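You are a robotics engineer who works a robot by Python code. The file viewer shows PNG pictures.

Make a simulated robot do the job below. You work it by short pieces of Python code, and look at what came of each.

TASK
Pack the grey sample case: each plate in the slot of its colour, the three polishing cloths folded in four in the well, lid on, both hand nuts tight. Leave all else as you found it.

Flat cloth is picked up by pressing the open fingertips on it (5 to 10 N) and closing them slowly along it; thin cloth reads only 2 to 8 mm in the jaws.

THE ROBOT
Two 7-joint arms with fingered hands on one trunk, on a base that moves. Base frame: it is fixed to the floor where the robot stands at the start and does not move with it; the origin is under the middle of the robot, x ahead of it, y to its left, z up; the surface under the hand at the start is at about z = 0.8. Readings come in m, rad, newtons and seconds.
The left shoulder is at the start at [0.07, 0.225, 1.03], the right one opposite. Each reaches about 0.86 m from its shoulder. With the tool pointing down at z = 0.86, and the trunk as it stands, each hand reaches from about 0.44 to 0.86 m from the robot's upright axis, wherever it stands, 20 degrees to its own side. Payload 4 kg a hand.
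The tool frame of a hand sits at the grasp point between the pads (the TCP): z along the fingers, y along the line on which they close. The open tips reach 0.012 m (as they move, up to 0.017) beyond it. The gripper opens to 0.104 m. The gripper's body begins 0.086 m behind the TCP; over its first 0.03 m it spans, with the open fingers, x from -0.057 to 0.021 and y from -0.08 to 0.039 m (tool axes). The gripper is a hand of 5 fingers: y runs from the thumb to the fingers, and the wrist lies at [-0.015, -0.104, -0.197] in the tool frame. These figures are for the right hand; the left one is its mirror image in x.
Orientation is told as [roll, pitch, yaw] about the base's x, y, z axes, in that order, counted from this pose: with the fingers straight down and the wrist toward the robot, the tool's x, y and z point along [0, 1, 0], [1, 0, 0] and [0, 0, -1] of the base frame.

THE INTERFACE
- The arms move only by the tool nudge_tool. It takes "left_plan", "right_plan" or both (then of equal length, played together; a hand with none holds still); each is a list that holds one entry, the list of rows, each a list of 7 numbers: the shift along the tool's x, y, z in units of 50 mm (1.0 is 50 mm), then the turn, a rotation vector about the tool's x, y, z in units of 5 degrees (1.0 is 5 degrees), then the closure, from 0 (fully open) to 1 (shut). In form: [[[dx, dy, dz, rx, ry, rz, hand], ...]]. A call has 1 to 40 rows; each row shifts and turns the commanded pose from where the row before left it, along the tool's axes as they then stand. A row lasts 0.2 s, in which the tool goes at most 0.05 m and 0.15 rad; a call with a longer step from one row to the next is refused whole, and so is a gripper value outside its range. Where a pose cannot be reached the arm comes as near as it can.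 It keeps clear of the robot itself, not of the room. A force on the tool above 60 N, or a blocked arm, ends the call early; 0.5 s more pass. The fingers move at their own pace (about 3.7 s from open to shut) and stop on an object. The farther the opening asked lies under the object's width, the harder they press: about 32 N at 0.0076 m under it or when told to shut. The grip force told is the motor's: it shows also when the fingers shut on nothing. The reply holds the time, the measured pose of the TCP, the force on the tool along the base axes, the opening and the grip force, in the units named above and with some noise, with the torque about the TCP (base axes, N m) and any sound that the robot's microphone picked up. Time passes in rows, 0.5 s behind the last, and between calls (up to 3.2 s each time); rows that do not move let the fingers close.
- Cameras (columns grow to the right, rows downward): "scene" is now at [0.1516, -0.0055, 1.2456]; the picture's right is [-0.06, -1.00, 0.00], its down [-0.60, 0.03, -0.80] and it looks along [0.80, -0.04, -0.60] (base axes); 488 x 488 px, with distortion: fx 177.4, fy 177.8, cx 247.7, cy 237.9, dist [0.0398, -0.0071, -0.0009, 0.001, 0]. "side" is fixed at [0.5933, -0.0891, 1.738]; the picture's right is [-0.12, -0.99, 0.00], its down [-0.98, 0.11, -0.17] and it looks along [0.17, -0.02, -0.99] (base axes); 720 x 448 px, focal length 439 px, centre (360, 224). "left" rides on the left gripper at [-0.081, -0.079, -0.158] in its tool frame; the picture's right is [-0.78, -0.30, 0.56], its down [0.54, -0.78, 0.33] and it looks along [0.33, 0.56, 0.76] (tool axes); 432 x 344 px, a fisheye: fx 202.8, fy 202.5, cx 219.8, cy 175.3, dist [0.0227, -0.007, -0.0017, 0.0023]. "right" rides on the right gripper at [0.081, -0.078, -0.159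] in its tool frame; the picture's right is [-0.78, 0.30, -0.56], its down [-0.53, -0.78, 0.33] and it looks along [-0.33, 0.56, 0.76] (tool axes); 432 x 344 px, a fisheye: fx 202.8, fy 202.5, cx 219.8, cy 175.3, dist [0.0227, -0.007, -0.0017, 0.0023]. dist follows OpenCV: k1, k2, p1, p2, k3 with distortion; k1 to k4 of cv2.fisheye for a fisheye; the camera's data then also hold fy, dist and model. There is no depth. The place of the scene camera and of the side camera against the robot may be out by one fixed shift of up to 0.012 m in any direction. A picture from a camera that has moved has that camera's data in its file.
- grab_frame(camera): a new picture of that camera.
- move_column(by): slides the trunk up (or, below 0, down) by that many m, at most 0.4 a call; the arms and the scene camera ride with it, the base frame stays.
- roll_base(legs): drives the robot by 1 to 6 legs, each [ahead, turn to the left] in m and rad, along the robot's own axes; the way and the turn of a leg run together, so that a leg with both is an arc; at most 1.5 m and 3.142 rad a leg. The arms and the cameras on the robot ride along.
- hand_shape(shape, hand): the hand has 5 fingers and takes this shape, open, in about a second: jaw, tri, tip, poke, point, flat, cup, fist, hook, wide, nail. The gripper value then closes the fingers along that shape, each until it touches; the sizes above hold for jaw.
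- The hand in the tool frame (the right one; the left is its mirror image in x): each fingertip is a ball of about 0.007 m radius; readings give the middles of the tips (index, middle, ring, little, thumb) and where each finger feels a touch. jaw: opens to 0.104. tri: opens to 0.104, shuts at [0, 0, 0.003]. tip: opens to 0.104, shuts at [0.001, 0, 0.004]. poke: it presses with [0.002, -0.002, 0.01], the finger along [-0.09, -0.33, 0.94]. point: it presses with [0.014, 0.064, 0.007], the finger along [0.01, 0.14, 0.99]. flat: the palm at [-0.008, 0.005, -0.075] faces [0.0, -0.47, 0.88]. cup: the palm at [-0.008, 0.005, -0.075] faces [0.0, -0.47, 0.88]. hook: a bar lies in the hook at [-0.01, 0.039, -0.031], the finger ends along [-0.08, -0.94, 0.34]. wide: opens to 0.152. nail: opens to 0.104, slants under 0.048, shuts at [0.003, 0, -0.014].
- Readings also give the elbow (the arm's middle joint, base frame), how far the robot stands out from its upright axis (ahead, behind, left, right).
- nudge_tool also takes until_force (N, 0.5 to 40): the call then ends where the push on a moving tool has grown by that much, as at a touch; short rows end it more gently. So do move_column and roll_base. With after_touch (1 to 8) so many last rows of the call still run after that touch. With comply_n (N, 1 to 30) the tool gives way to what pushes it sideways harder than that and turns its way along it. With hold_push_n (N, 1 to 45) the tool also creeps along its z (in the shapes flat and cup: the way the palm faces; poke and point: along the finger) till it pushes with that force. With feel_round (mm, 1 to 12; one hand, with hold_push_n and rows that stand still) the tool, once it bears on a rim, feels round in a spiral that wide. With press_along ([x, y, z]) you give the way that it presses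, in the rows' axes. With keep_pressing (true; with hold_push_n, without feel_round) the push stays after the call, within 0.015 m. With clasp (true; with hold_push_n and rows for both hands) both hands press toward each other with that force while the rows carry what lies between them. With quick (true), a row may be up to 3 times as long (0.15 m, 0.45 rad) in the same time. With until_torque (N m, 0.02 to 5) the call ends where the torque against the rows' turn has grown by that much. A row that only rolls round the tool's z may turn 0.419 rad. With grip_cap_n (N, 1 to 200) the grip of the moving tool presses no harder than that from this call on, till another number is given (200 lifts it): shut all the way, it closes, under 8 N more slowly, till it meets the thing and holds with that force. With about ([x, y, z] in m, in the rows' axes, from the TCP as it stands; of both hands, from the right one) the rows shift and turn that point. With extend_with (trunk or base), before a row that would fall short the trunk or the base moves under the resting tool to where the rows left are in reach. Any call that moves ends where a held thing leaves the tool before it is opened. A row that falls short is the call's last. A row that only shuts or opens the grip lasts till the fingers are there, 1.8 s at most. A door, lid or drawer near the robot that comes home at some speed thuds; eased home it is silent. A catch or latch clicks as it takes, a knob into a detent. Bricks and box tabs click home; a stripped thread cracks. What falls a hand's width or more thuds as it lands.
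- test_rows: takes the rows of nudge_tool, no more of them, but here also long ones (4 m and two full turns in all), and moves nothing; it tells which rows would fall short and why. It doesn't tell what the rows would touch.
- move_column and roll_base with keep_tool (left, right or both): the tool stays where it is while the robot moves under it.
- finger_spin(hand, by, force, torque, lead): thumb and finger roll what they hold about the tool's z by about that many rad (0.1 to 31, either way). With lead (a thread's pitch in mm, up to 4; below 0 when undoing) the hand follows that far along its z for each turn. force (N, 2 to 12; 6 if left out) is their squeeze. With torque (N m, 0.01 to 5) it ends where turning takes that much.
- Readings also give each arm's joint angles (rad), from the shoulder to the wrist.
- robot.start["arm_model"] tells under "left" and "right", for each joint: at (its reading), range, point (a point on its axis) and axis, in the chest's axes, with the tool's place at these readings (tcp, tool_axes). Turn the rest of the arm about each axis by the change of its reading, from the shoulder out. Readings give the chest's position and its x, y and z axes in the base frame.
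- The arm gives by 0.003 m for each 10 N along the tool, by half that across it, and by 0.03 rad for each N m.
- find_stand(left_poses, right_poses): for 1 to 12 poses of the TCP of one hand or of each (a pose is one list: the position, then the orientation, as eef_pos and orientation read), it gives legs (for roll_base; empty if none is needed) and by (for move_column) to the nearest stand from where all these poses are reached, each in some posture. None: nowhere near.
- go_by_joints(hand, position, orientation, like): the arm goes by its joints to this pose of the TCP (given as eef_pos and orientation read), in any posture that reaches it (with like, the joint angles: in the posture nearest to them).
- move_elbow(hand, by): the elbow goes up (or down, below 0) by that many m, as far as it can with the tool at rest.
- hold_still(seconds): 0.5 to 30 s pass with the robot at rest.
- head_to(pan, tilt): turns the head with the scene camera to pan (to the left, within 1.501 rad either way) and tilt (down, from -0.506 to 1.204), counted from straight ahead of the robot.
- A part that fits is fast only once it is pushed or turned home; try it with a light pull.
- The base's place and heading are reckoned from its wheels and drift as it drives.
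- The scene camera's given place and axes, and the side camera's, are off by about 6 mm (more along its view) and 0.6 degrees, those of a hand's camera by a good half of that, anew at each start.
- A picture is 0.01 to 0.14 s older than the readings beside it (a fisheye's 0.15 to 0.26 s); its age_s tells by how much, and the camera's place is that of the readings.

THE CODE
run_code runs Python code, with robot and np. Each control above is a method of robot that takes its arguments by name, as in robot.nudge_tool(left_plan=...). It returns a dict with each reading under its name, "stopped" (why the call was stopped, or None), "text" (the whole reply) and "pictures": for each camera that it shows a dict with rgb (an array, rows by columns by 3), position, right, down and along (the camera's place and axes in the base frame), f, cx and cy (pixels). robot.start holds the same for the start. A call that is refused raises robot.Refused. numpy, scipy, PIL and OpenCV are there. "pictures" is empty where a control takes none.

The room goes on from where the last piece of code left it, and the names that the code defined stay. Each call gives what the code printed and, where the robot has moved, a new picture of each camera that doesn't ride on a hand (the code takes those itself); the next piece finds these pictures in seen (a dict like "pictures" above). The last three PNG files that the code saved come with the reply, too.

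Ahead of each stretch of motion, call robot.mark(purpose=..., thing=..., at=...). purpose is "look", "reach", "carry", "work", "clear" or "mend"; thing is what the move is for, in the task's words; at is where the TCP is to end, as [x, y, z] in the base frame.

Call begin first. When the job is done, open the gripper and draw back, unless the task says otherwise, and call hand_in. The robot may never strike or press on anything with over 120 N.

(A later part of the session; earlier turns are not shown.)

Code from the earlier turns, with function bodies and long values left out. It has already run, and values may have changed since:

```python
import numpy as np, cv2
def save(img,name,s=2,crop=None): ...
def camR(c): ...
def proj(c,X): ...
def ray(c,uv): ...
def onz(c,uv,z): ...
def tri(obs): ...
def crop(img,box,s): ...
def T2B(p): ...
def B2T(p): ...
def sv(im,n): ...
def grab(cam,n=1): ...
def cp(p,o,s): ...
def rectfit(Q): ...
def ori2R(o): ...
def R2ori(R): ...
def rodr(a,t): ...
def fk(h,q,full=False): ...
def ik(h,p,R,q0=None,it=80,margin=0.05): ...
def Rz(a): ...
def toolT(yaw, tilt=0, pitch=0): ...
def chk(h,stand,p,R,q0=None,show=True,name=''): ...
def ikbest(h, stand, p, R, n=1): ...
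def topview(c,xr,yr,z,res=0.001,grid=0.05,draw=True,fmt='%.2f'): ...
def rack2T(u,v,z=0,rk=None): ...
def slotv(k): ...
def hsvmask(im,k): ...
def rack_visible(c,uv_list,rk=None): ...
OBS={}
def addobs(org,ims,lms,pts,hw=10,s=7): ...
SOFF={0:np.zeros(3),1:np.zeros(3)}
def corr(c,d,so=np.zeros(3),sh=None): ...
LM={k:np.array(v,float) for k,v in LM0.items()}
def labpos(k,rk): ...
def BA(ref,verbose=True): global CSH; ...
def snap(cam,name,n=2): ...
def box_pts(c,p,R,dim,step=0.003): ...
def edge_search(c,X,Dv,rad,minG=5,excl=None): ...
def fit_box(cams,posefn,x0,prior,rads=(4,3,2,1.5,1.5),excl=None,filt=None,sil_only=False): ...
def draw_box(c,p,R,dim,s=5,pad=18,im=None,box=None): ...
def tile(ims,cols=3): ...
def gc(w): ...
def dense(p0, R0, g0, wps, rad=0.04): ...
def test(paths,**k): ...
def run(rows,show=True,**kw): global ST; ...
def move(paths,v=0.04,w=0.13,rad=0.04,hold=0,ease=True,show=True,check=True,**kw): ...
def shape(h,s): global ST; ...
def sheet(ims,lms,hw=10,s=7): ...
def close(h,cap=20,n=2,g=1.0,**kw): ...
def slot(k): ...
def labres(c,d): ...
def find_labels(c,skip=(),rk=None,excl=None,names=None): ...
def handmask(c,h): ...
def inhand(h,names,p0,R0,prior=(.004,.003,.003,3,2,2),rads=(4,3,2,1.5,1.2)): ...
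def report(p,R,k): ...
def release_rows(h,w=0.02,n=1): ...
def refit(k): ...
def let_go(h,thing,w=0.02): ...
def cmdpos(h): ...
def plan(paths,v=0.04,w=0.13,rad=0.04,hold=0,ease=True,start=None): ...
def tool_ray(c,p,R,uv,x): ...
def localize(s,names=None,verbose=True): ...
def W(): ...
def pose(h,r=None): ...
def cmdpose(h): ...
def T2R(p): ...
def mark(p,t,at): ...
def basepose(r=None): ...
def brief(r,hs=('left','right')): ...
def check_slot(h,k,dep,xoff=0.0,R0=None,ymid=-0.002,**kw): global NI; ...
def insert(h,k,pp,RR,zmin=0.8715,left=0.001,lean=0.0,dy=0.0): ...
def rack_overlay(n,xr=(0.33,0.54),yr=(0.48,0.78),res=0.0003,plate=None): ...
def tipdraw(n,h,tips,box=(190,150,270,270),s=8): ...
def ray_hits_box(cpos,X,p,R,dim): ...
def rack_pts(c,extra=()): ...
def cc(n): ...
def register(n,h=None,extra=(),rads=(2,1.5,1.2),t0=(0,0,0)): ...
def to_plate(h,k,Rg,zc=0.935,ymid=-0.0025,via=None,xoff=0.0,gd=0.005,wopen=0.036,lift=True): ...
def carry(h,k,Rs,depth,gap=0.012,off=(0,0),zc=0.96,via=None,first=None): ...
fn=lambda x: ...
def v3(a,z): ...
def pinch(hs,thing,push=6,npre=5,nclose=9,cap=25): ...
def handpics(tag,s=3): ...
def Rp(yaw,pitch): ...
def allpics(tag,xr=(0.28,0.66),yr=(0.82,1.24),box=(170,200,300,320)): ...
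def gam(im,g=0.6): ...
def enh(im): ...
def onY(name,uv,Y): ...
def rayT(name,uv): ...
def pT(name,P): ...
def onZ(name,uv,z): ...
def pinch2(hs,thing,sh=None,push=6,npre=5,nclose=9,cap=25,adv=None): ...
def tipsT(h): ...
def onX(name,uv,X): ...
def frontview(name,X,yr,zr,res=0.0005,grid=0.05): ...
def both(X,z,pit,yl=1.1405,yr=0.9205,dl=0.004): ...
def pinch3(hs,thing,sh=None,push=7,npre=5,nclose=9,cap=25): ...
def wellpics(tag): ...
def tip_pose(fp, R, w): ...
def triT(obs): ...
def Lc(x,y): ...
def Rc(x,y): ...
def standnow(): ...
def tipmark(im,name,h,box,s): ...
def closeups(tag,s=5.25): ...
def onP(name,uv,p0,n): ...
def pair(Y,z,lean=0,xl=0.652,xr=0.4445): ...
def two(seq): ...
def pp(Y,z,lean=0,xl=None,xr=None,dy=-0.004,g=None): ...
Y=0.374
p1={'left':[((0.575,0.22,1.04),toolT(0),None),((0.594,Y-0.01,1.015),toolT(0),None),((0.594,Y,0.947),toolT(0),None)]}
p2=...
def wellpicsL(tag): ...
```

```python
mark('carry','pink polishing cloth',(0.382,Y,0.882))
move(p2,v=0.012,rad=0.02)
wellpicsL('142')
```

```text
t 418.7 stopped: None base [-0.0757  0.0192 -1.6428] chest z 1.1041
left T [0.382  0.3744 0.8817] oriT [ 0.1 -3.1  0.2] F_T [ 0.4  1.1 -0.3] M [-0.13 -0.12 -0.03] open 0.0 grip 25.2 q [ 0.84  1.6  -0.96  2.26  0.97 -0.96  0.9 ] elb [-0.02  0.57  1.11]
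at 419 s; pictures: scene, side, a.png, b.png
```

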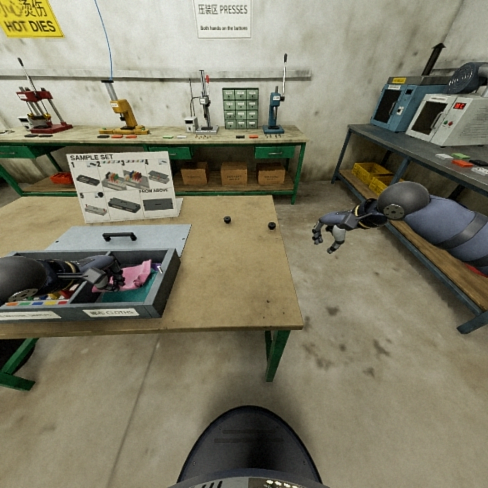

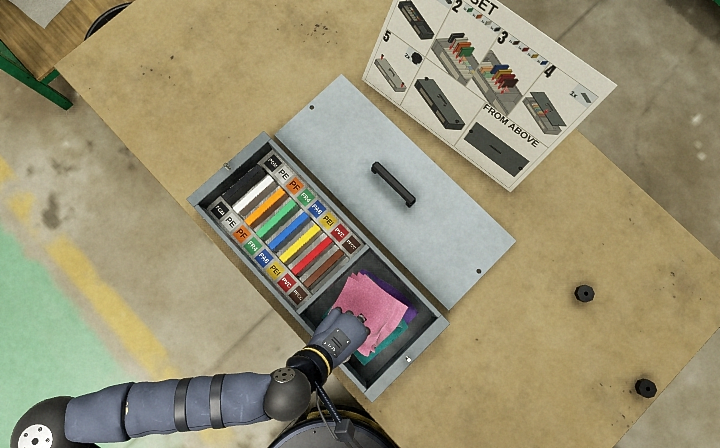

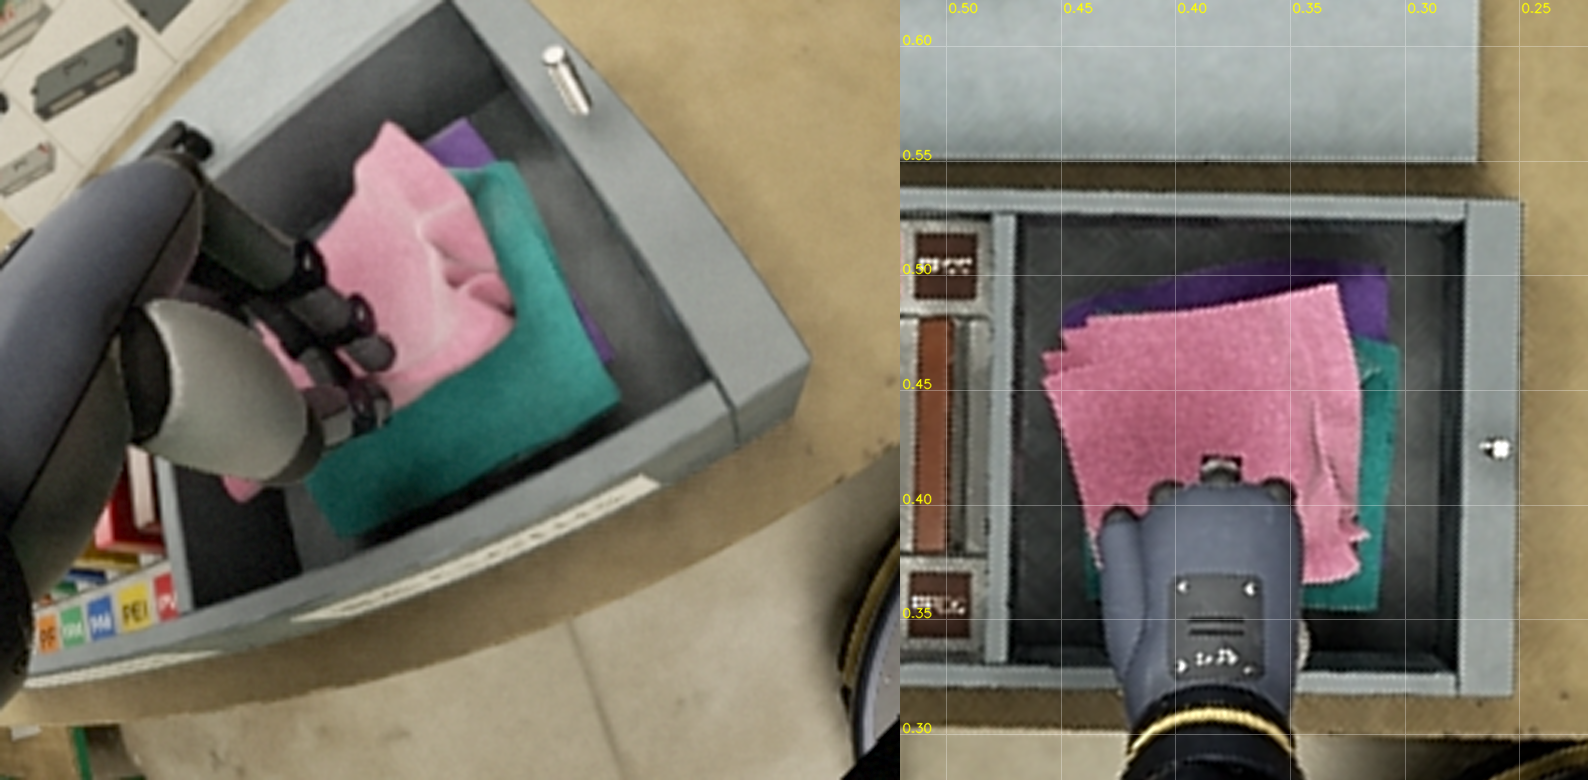

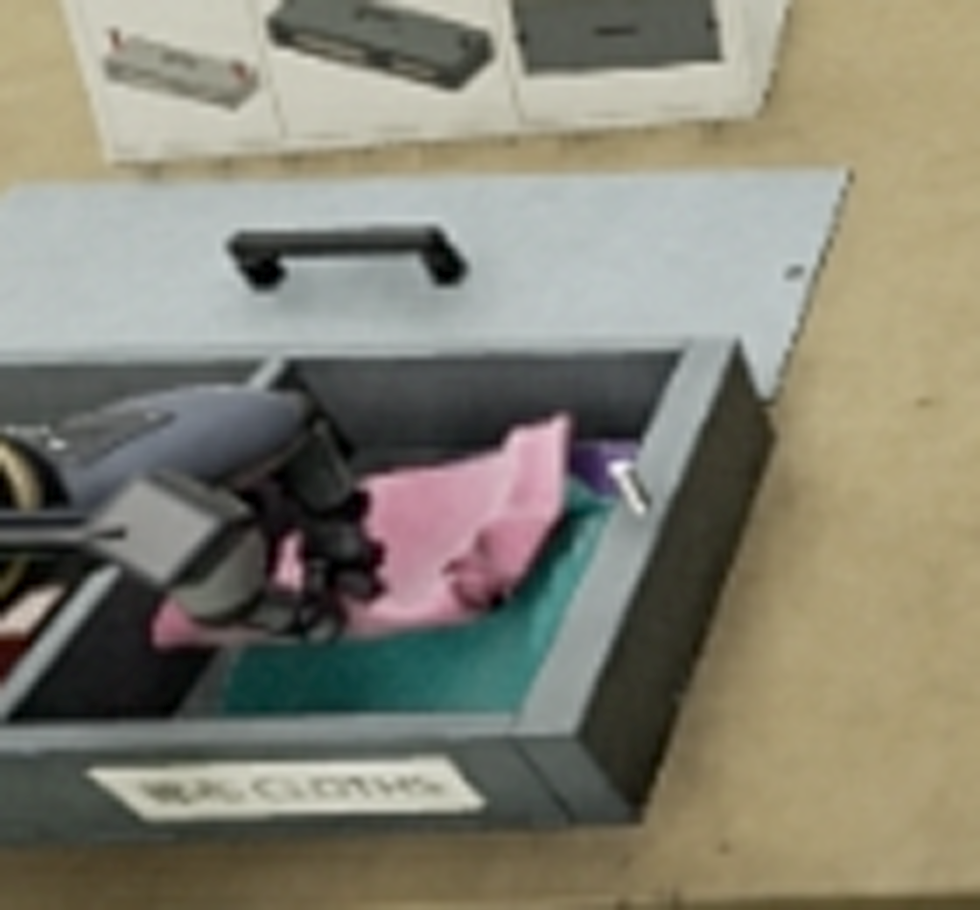

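```python
mark('clear','pink polishing cloth',(0.43,0.42,0.975))
move({'left':[((0.38,Y,0.889),toolT(0,0,-3),gc(0.024))]},v=0.002,hold=1)
move({'left':[((0.385,Y,0.93),toolT(0,0,0),gc(0.04)),((0.44,0.43,0.98),toolT(0,0,0),gc(0.05))]},v=0.025)
wellpicsL('143')
```

```text
t 420.7 stopped: None base [-0.0757  0.0192 -1.6428] chest z 1.1041
left T [0.3802 0.3747 0.8885] oriT [ 0.1 -3.1  0.2] F_T [ 0.8  0.5 -0.5] M [-0.12  0.04  0.05] open 0.0237 grip 0.0 q [ 0.85  1.61 -0.95  2.27  1.   -0.97  0.89] elb [-0.03  0.57  1.11]
t 422.5 stopped: None base [-0.0757  0.0192 -1.6428] chest z 1.1041
left T [0.4409 0.43   0.9795] oriT [0.1 0.1 0.2] F_T [-0.   0.6  1.7] M [-0.08 -0.02  0.06] open 0.0496 grip 0.0 q [ 1.04  1.43 -0.76  1.92  1.3  -1.29  0.48] elb [0.02 0.57 1.09]
at 423 s; pictures: scene, side, a.png, b.png
```

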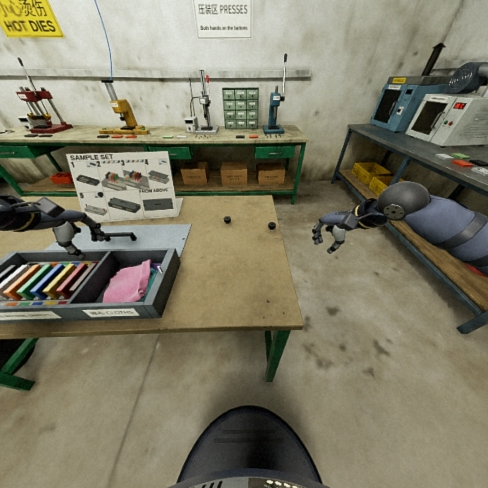

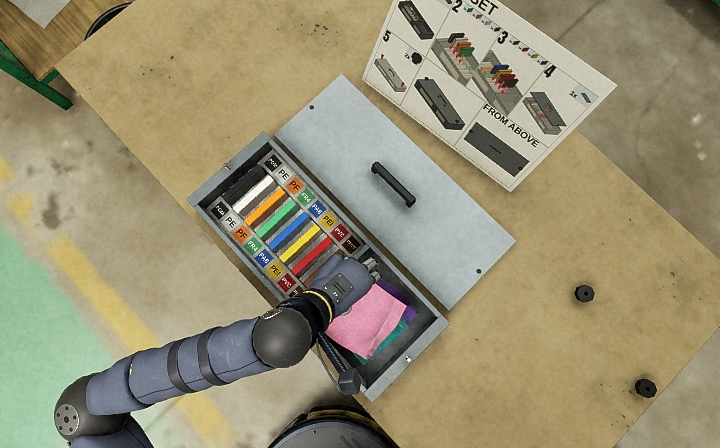

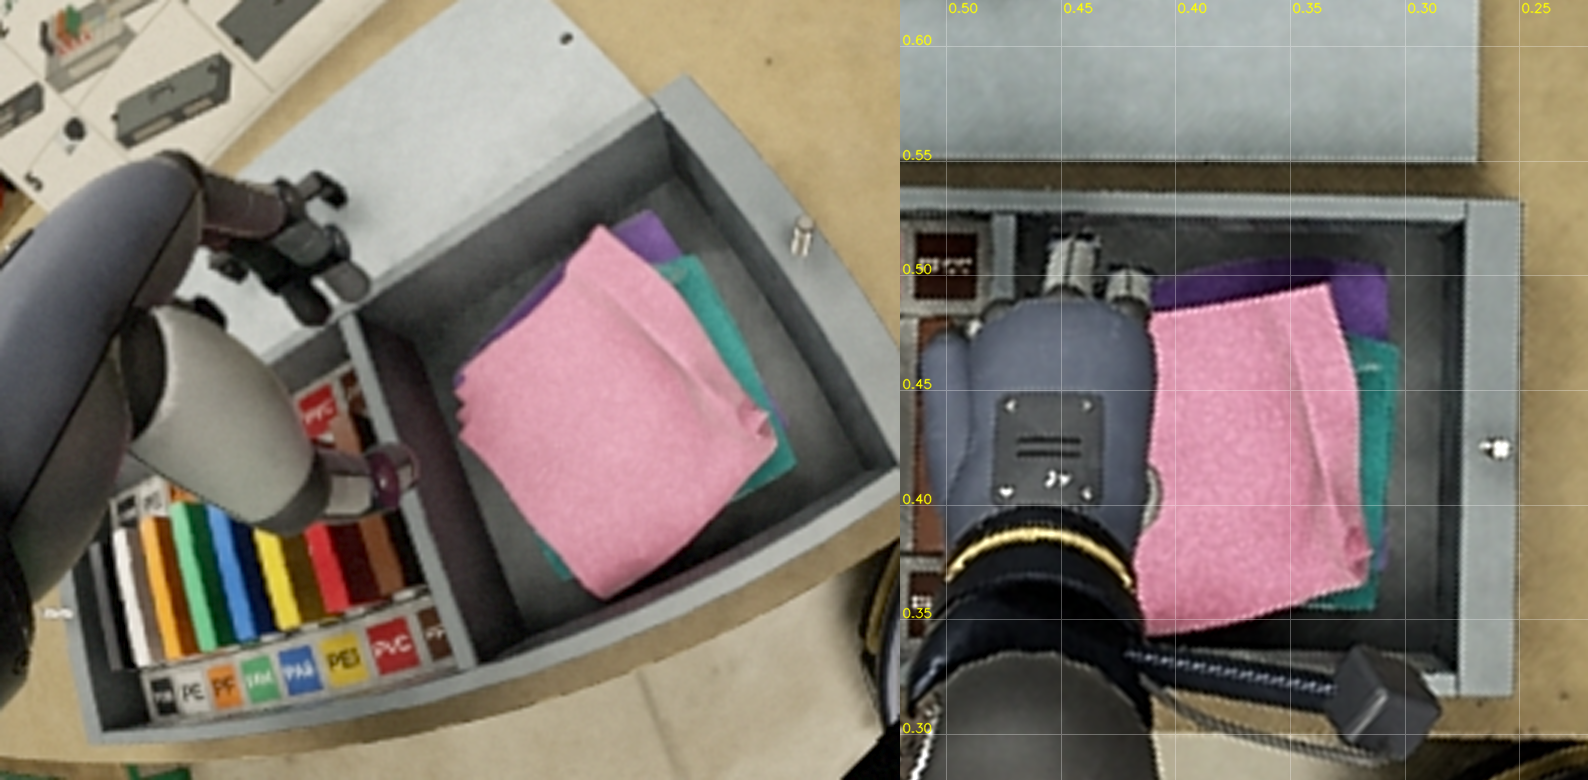

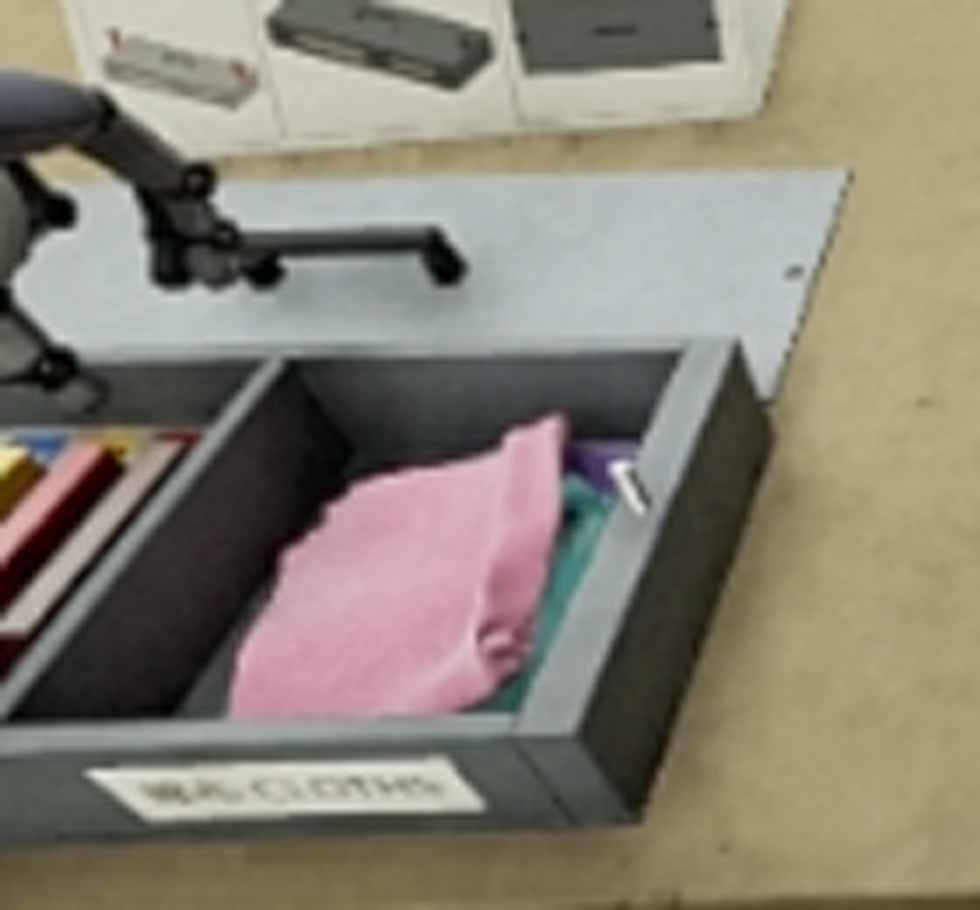

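```python
def Suv(n,X,Y,z): return proj(cc(n),T2B(np.array([X,Y,z])))[0]
print('BR',triT([('C143',(149.2,258.8)),('L143',(299.5,159.2)),('S143',Suv('S143',0.4955,0.3345,0.85))]))
print('FR',triT([('C143',(70+525/7-.5,200+650/7-.5)),('L143',(100+774/3-.5,84+440/3-.5)),('S143',Suv('S143',0.372,0.317,0.85))]))
print('ridge back',triT([('C143',(70+510/7-.5,200+432/7-.5)),('L143',(100+568/3-.5,84+265/3-.5))]))
print('FL',triT([('L143',(100+605/3-.5,84+598/3-.5)),('S143',Suv('S143',0.342,0.415,0.85))]))
# reach for lid and nuts from candidate stands
hp=(0.6613,0.532,0.845); 
for stand in [(0.0,0.15,0,1.104),(0.01,0.25,0,1.104),(0.0,0.06,15,1.104),(0.02,0.30,0,1.104),(0.0,0.2,10,1.104)]:
    f=lambda h,p,y: round(ikbest(h,stand,np.array(p),toolT(y))[1],2)
    print(stand,'lid',[f('left',p,0) for p in (hp,(0.6613,0.532,0.98),(0.431,0.526,0.97),(0.431,0.526,0.915))],
      'n1 R',[f('right',(0.777,0.09,0.82),y) for y in (-30,0,30)],'n2 R',[f('right',(0.721,-0.118,0.82),y) for y in (-30,0,30)],'n1 L',[f('left',(0.777,0.09,0.82),y) for y in (-60,-30,0)],
      'sR R',[f('right',(0.426,0.268,0.92),y) for y in (0,30,60)],'sL L',[f('left',(0.435,0.785,0.92),y) for y in (0,30,60)],'sL R',[f('right',(0.435,0.785,0.92),y) for y in (60,90)])
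```

```text
BR (array([0.4955, 0.3373, 0.868 ]), [0.0011, 0.0026, 0.0017])
FR (array([0.3736, 0.3166, 0.8482]), [0.0059, 0.0046, 0.0017])
ridge back (array([0.495 , 0.3631, 0.8567]), [0.0006, 0.0006])
FL (array([0.3442, 0.4148, 0.8683]), [0.0002, 0.0002])
(0.0, 0.15, 0, 1.104) lid [0.45, 0.45, 0.25, 0.15] n1 R [0, 0.35, 0.25] n2 R [0.45, 0.45, 0.45] n1 L [0, 0, 0] sR R [0.35, 0.45, 0.45] sL L [0.45, 0.45, 0.45] sL R [0, 0]
(0.01, 0.25, 0, 1.104) lid [0.45, 0.45, 0.05, 0.05] n1 R [0.45, 0.45, 0.45] n2 R [0.45, 0.45, 0.45] n1 L [0, 0, 0] sR R [0.25, 0.25, 0.35] sL L [0.45, 0.45, 0.45] sL R [0, 0]
(0.0, 0.06, 15, 1.104) lid [0.45, 0.45, 0.45, 0.45] n1 R [0.45, 0.45, 0.45] n2 R [0.45, 0.45, 0.45] n1 L [0, 0, 0] sR R [0.35, 0.45, 0.45] sL L [0.45, 0.45, 0.45] sL R [0, 0]
(0.02, 0.3, 0, 1.104) lid [0.45, 0.45, 0, 0] n1 R [0.45, 0.45, 0.45] n2 R [0.45, 0.45, 0.45] n1 L [0, 0, 0] sR R [0.15, 0.15, 0.25] sL L [0.45, 0.25, 0.25] sL R [0, 0]
(0.0, 0.2, 10, 1.104) lid [0.45, 0.45, 0.25, 0.25] n1 R [0.45, 0.45, 0.45] n2 R [0.45, 0.45, 0.45] n1 L [0, 0, 0] sR R [0.35, 0.25, 0.25] sL L [0.45, 0.45, 0.45] sL R [0, 0]
at 423 s; pictures: none, as the robot has not moved
```

```python
import time,itertools
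t0=time.time(); res=[]
for x,y,hd in [(0.01,0.10,-10),(0.0,0.10,-15),(0.02,0.08,0),(0.02,0.09,-5),(0.01,0.12,-15),(0.02,0.12,-8),(-0.01,0.06,-10),(0.0,0.07,-5),(0.03,0.10,0),(0.03,0.10,-5),(-0.02,0.08,-20)]:
    stand=(x,y,hd,1.104)
    f=lambda h,p,yw: round(ikbest(h,stand,np.array(p),toolT(yw))[1],2)
    print(stand[:3],'leg',round(np.hypot(x-0.31,y+0.10)-0.27,3),'lid',[f('left',p,0) for p in (hp,(0.431,0.526,0.96),(0.431,0.526,0.915))],
      'n1 L',[f('left',(0.777,0.09,0.82),yw) for yw in (-40,-20,0)],'n2 R',[f('right',(0.721,-0.118,0.82),yw) for yw in (0,)],
      'sR R',[f('right',(0.426,0.268,0.91),yw) for yw in (30,60,90)],'sL L',[f('left',(0.435,0.785,0.91),yw) for yw in (0,30,60)])
print(time.time()-t0)
sv(np.hstack([gam(crop(cc('S129')['rgb'],(360,150,430,220),10),0.6),gam(crop(cc('C143')['rgb'],(95,215,145,265),14),0.6)]),'a.png')
```

```text
(0.01, 0.1, -10) leg 0.091 lid [0.45, 0.25, 0.25] n1 L [0.45, 0.45, 0.45] n2 R [0.45] sR R [0.15, 0.25, 0.25] sL L [0.45, 0.45, 0.45]
(0.0, 0.1, -15) leg 0.099 lid [0.45, 0.25, 0.25] n1 L [0.45, 0.45, 0.45] n2 R [0.45] sR R [0.05, 0.15, 0.15] sL L [0.45, 0.45, 0.45]
(0.02, 0.08, 0) leg 0.071 lid [0.45, 0.35, 0.25] n1 L [0.25, 0.35, 0.35] n2 R [0.45] sR R [0.25, 0.35, 0.45] sL L [0.45, 0.45, 0.45]
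(0.02, 0.09, -5) leg 0.077 lid [0.45, 0.25, 0.25] n1 L [0.45, 0.45, 0.45] n2 R [0.45] sR R [0.25, 0.35, 0.35] sL L [0.45, 0.45, 0.45]
(0.01, 0.12, -15) leg 0.102 lid [0.45, 0.15, 0.15] n1 L [0.45, 0.45, 0.45] n2 R [0.45] sR R [0.15, 0.25, 0.25] sL L [0.45, 0.35, 0.45]
(0.02, 0.12, -8) leg 0.094 lid [0.45, 0.15, 0.15] n1 L [0.45, 0.45, 0.45] n2 R [0.45] sR R [0.25, 0.35, 0.35] sL L [0.45, 0.45, 0.45]
(-0.01, 0.06, -10) leg 0.088 lid [0.45, 0.35, 0.35] n1 L [0.45, 0.45, 0.45] n2 R [0.45] sR R [0.05, 0.15, 0.15] sL L [0.45, 0.45, 0.45]
(0.0, 0.07, -5) leg 0.084 lid [0.45, 0.35, 0.35] n1 L [0.35, 0.45, 0.45] n2 R [0.45] sR R [0.15, 0.25, 0.25] sL L [0.45, 0.45, 0.45]
(0.03, 0.1, 0) leg 0.074 lid [0.45, 0.25, 0.25] n1 L [0.35, 0.35, 0.35] n2 R [0.45] sR R [0.35, 0.45, 0.45] sL L [0.45, 0.45, 0.45]
(0.03, 0.1, -5) leg 0.074 lid [0.45, 0.25, 0.15] n1 L [0.45, 0.45, 0.45] n2 R [0.45] sR R [0.25, 0.35, 0.35] sL L [0.45, 0.45, 0.45]
(-0.02, 0.08, -20) leg 0.106 lid [0.45, 0.25, 0.25] n1 L [0.45, 0.45, 0.45] n2 R [0] sR R [0, 0, 0] sL L [0.45, 0.35, 0.45]
2.3074381351470947
at 423 s; pictures: a.png
```

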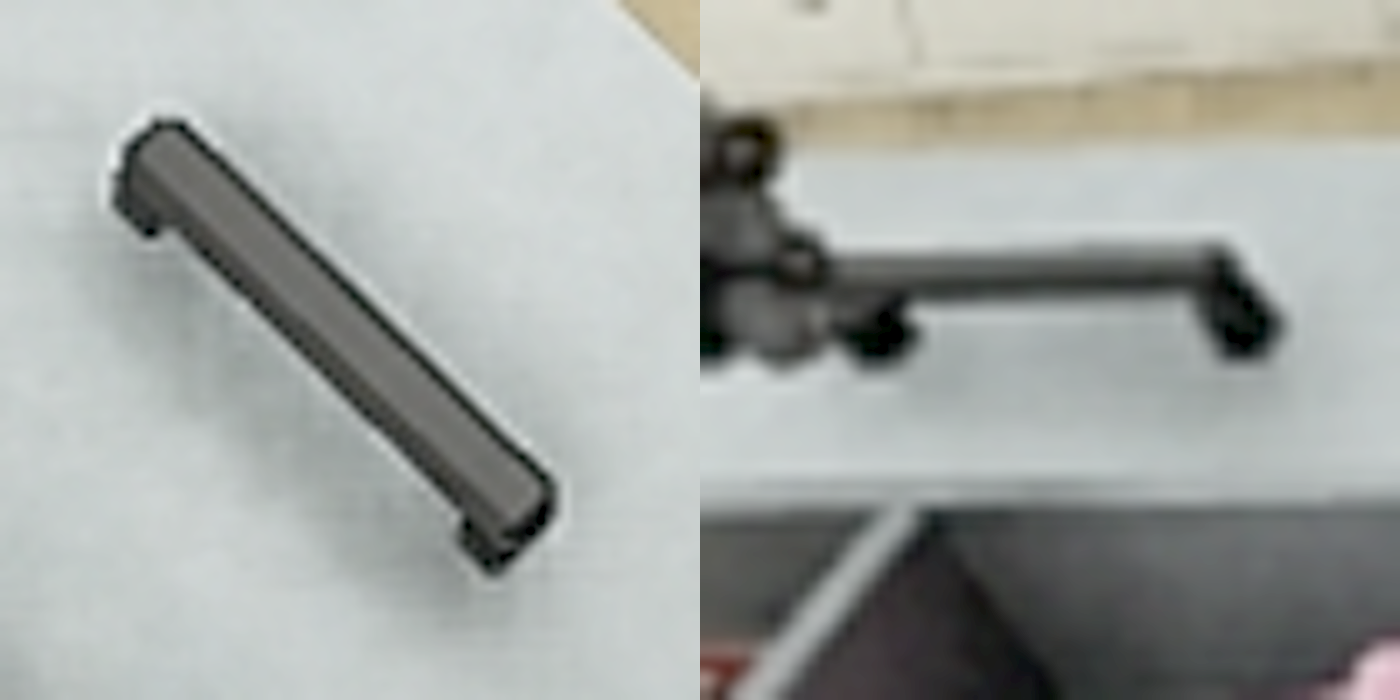

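```python
for x,y,hd in [(-0.005,0.017,-1.6),(0.0,0.022,6),(0.005,0.026,10),(0.015,0.085,-3),(0.005,0.06,0),(0.01,0.07,0)]:
    stand=(x,y,hd,1.104)
    f=lambda h,p,yw: round(ikbest(h,stand,np.array(p),toolT(yw))[1],2)
    print(stand[:3],'leg',round(np.hypot(x-0.31,y+0.10)-0.27,3),'lid',[f('left',p,0) for p in (hp,(0.431,0.526,0.96),(0.431,0.526,0.915))],
      'n1 L',[f('left',(0.777,0.09,0.82),yw) for yw in (-40,-20,0)],'n2 R',[f('right',(0.721,-0.118,0.82),yw) for yw in (0,)],
      'sR R',[f('right',(0.426,0.268,0.91),yw) for yw in (0,30,60,90,120)],'sL L',[f('left',(0.435,0.785,0.91),yw) for yw in (-30,0,30,60)])
print(onZ('C131',(271,381),0.0))
```

```text
(-0.005, 0.017, -1.6) leg 0.066 lid [0.45, 0.45, 0.45] n1 L [0, 0.45, 0.45] n2 R [0.45] sR R [0, 0.05, 0.15, 0.15, 0.05] sL L [0, 0.45, 0.45, 0.45]
(0.0, 0.022, 6) leg 0.063 lid [0.45, 0.45, 0.45] n1 L [0, 0, 0] n2 R [0.45] sR R [0.05, 0.25, 0.35, 0.35, 0.25] sL L [0, 0.45, 0.45, 0.45]
(0.005, 0.026, 10) leg 0.06 lid [0.45, 0.45, 0.45] n1 L [0, 0, 0] n2 R [0.45] sR R [0.15, 0.35, 0.45, 0.45, 0.45] sL L [0, 0.45, 0.45, 0.45]
(0.015, 0.085, -3) leg 0.078 lid [0.45, 0.25, 0.25] n1 L [0.45, 0.45, 0.45] n2 R [0.45] sR R [0.05, 0.25, 0.35, 0.35, 0.25] sL L [0.45, 0.45, 0.45, 0.45]
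(0.005, 0.06, 0) leg 0.074 lid [0.45, 0.45, 0.35] n1 L [0, 0.35, 0.35] n2 R [0.45] sR R [0.05, 0.25, 0.35, 0.35, 0.25] sL L [0.45, 0.45, 0.45, 0.45]
(0.01, 0.07, 0) leg 0.075 lid [0.45, 0.35, 0.35] n1 L [0, 0.35, 0.35] n2 R [0.45] sR R [0.05, 0.25, 0.35, 0.35, 0.25] sL L [0.45, 0.45, 0.45, 0.45]
[ 0.3103 -0.1217  0.    ]
at 423 s; pictures: none, as the robot has not moved
```

```python
bp=basepose(); tgt=np.array([0.012,0.08]); d=tgt-bp[:2]; ang=np.degrees(np.arctan2(d[1],d[0])); print(bp,ang,np.linalg.norm(d))
mark('reach','lid',(0.53,0.48,0.98))
ST=robot.roll_base(legs=[[0,float(np.radians(ang-bp[2])/1.015)],[float(np.linalg.norm(d)),0],[0,float(np.radians(-3-ang)/1.015)]]); print(ST['stopped'],basepose())
CUR=7; SOFF[7]=SOFF[6].copy()
for cam,n in (('scene','C144'),('left','L144'),('right','R144'),('side','S144')): snap(cam,n,4)
sv(np.hstack([crop(cc(n)['rgb'],(0,0,432,344),2) for n in ('L144','R144')]),'a.png')
ims=['C144','L144','R144']; lms=['holeL','holeR','lidBL','lidBR','studL','studR','cFR','cBR','cBL','nut1','nut2','cardBR']
img,org=sheet(ims,lms,10,7); sv(img,'c.png')
```

```text
[-0.0757  0.0192 -1.6428] 34.72916915635747 0.10668273530665297
None [ 0.0102  0.0783 -3.3617]
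at 428 s; pictures: scene, side, a.png, c.png
```

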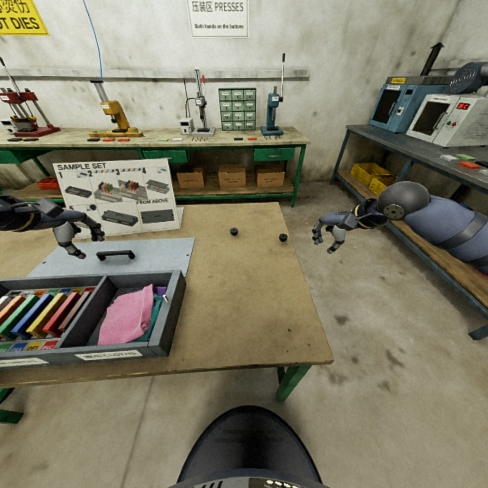

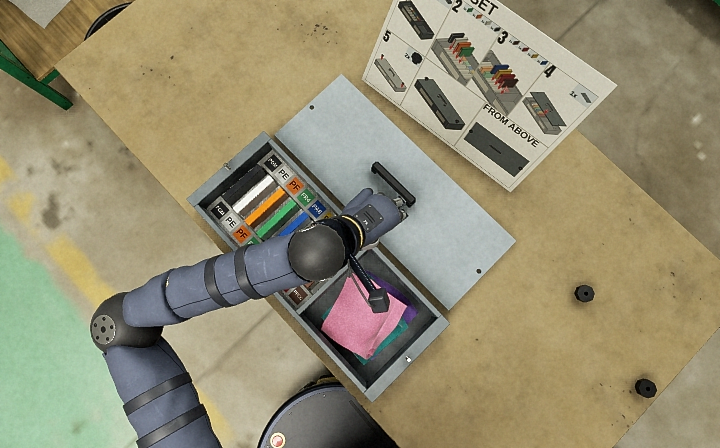

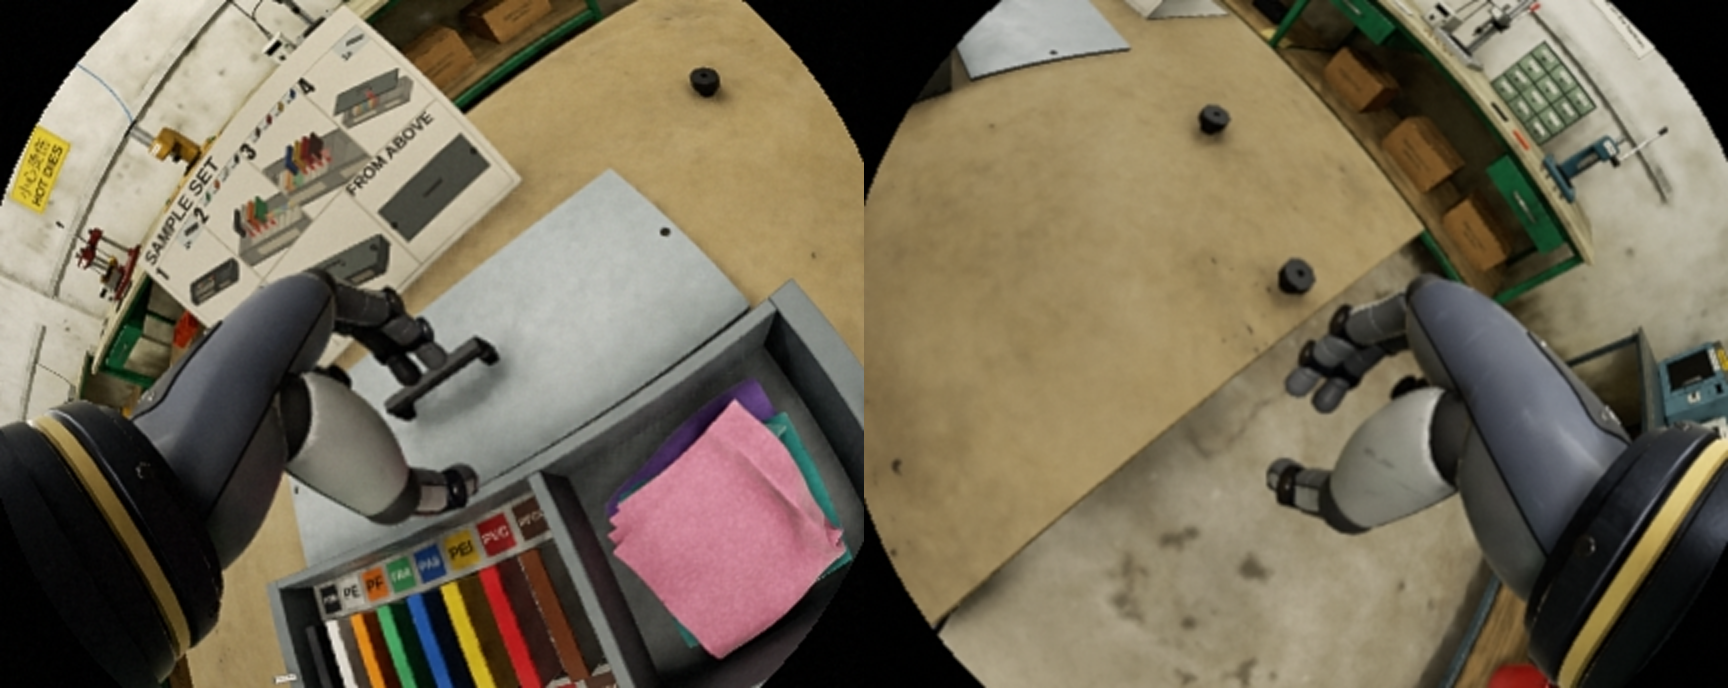

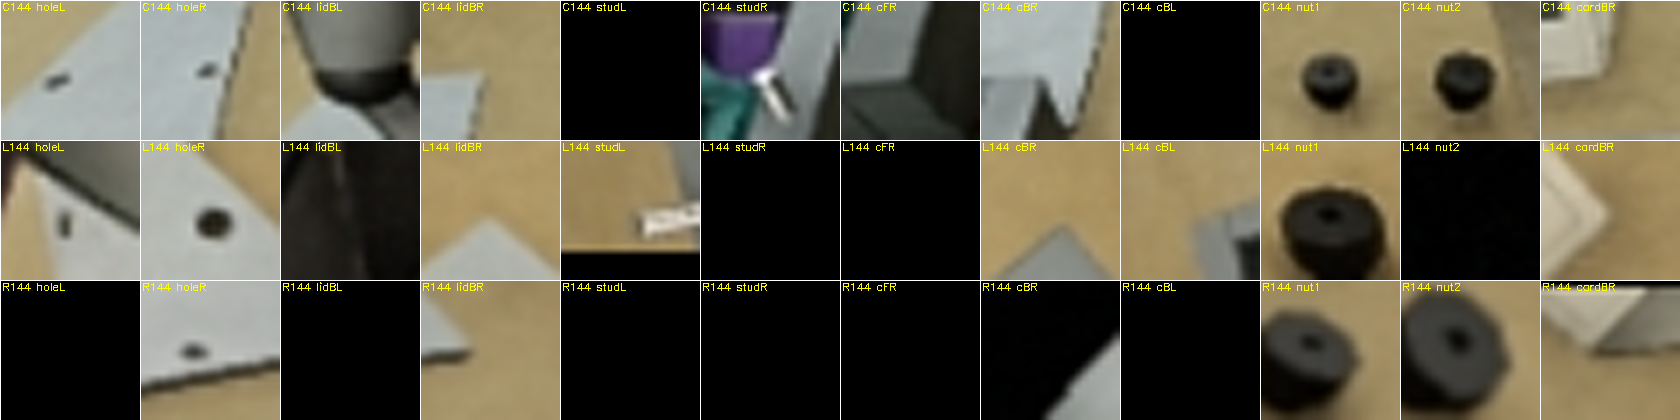

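```python
addobs(org,ims,lms,[(58,81),(207,71),(485,73),(764,75),(912,79),(1043,77),(1328,72),(65,223),(214,223),(490,217),(641,225),(1063,224),(1190,225),(1329,214),(1609,213),(194,352),(473,350),(1310,343),(1459,340)],10,7)
localize(7); print(basepose())
for n in ims:
    print(n,{k:np.round(OBS[n][k]-proj(cc(n),T2B(LM[k]))[0],1).tolist() for k in OBS[n]})
sv(tile([topview(cc(n),(0.61,0.71),(0.45,0.61),0.85,0.16/900,0.01) for n in ('S144','S129','L144','C144')],2),'a.png')
sv(gam(crop(cc('L144')['rgb'],(180,155,260,220),12),0.6),'b.png')
```

```text
soff [ 0.0271 -0.0345 -0.0064] rms px 0.51 19
[ 0.0126  0.0795 -3.5988]
C144 {'holeL': [-0.0, 0.2], 'holeR': [-0.1, 0.0], 'lidBR': [0.1, -0.0], 'studR': [-0.1, -0.2], 'cFR': [0.8, -0.0], 'cBR': [0.0, 0.3], 'nut1': [-0.3, 0.1]}
L144 {'holeL': [-0.4, -0.4], 'holeR': [0.1, -0.0], 'lidBR': [-0.0, -0.2], 'studL': [0.7, -0.2], 'cBR': [0.6, -0.4], 'cBL': [-0.6, -0.1], 'nut1': [-0.1, -0.1], 'cardBR': [-0.5, -0.7]}
R144 {'holeR': [-1.3, 0.4], 'lidBR': [-1.2, 0.3], 'nut1': [-1.3, -0.3], 'nut2': [-0.5, -0.7]}
at 428 s; pictures: a.png, b.png
```

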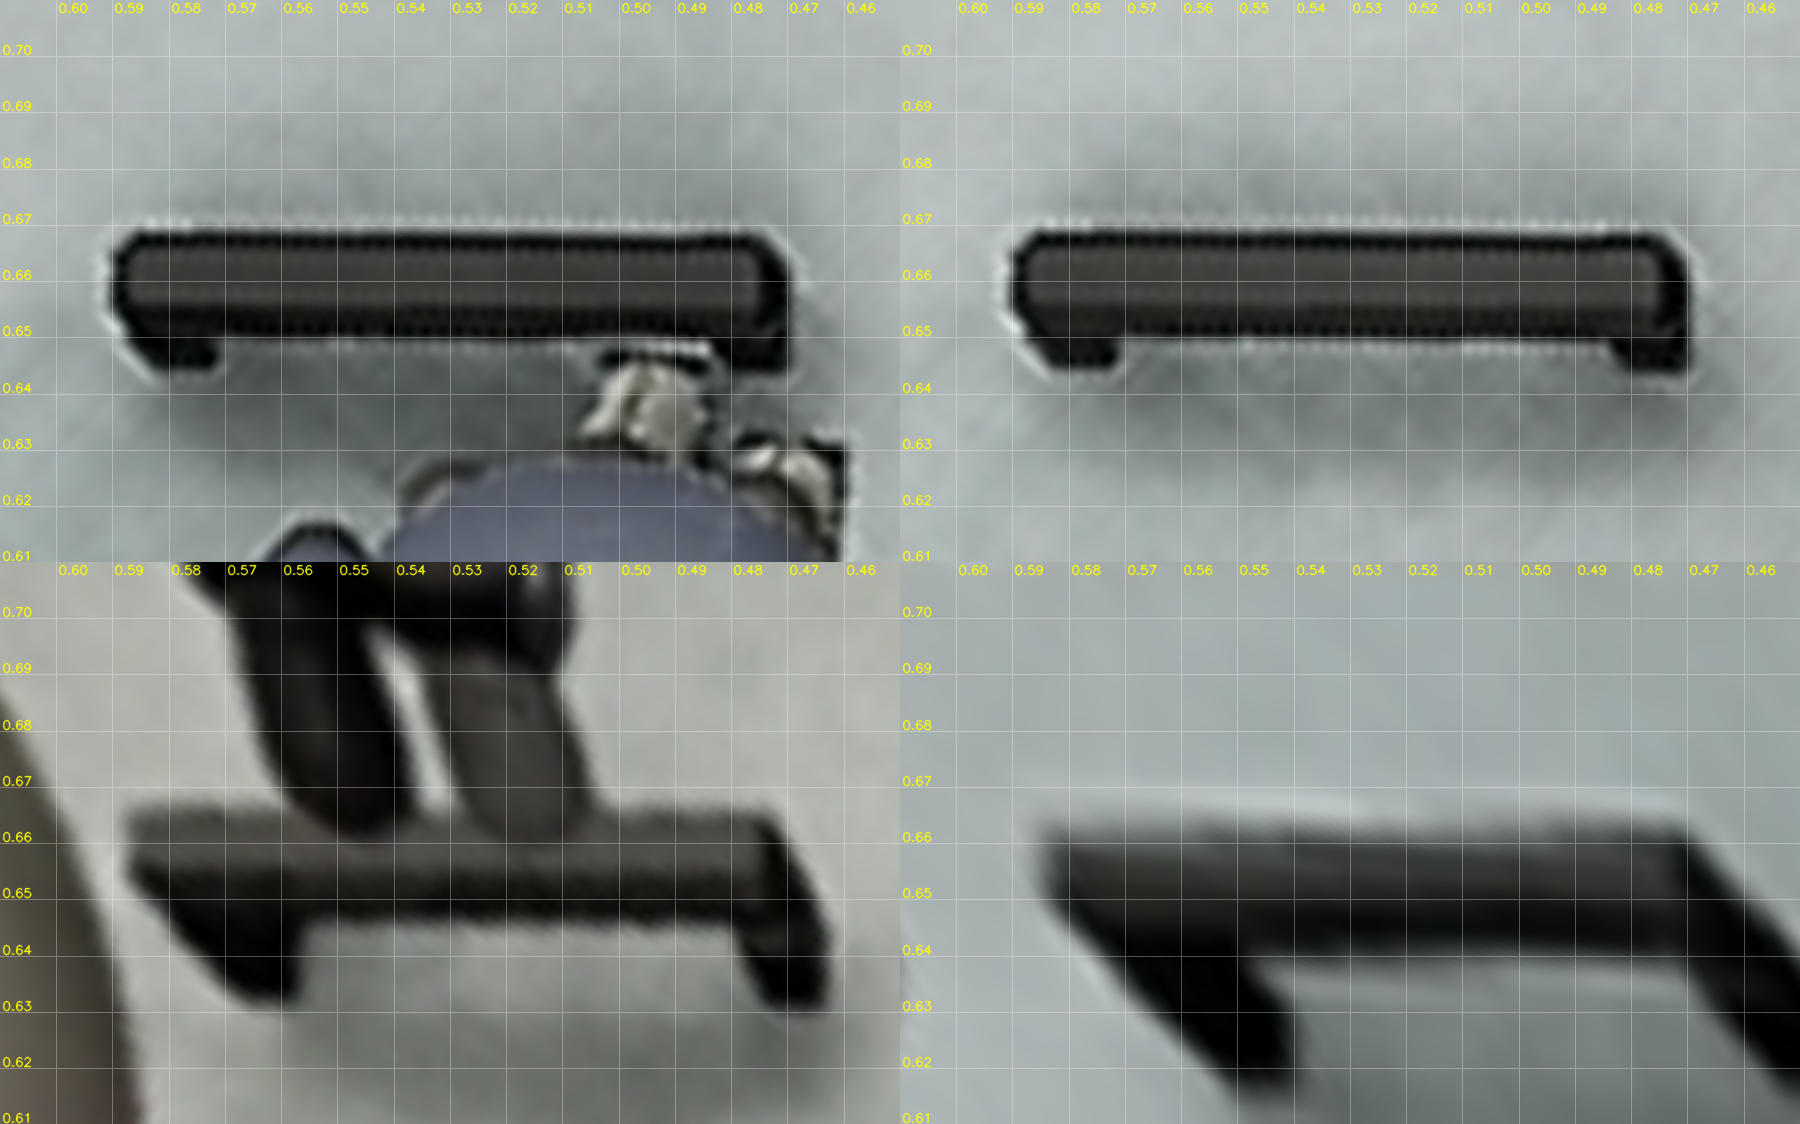

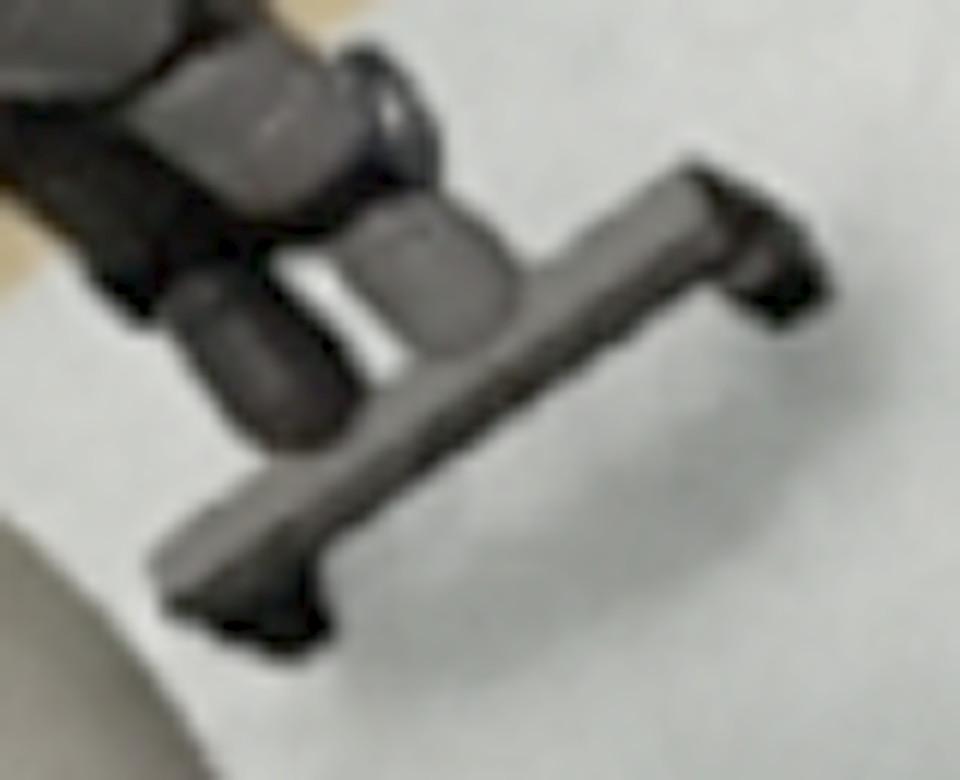

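```python
HC=(LM['holeL']+LM['holeR'])/2; SC=(LM['studL']+LM['studR'])/2
yl=-np.degrees(np.arctan2(*(LM['holeL']-LM['holeR'])[:2])); ys=-np.degrees(np.arctan2(*(LM['studL']-LM['studR'])[:2])); print(HC,SC,yl,ys)
mark('reach','lid',(HC[0],HC[1],0.843))
move({'left':[((HC[0]-0.01,HC[1],0.92),toolT(yl),gc(0.04)),((HC[0],HC[1],0.885),toolT(yl),gc(0.036)),((HC[0],HC[1],0.843),toolT(yl),gc(0.036))]},v=0.03)
a=snap('left','L145',4); snap('side','S145',3); snap('scene','C145',3)
sv(np.hstack([crop(a['rgb'],(0,0,432,344),2),gam(crop(a['rgb'],(170,150,290,270),6),0.6)[:688]]),'a.png')
print(tipsT('left')[[0,1,4]].tolist())
sv(tile([topview(cc(n),(0.61,0.71),(0.45,0.61),0.846,0.16/900,0.01) for n in ('L145','C145')],2),'b.png')
```

```text
[0.6613 0.5319 0.8099] [0.4307 0.5263 0.907 ] -0.40601026985848804 -1.02254930049703
t 429.8 stopped: None base [ 0.0126  0.0795 -3.5988] chest z 1.1041
left T [0.6607 0.5323 0.8431] oriT [ 0.1  0.1 -0.6] F_T [0.4 1.8 0.6] M [-0.29 -0.09  0.11] open 0.0355 grip 0.1 q [ 0.92  1.12 -0.82  1.34  1.16 -1.02  0.19] elb [0.2  0.58 1.02]
[[0.6858, 0.5233, 0.8382], [0.6861, 0.5413, 0.8404], [0.6363, 0.5324, 0.8396]]
at 430 s; pictures: scene, side, a.png, b.png
```

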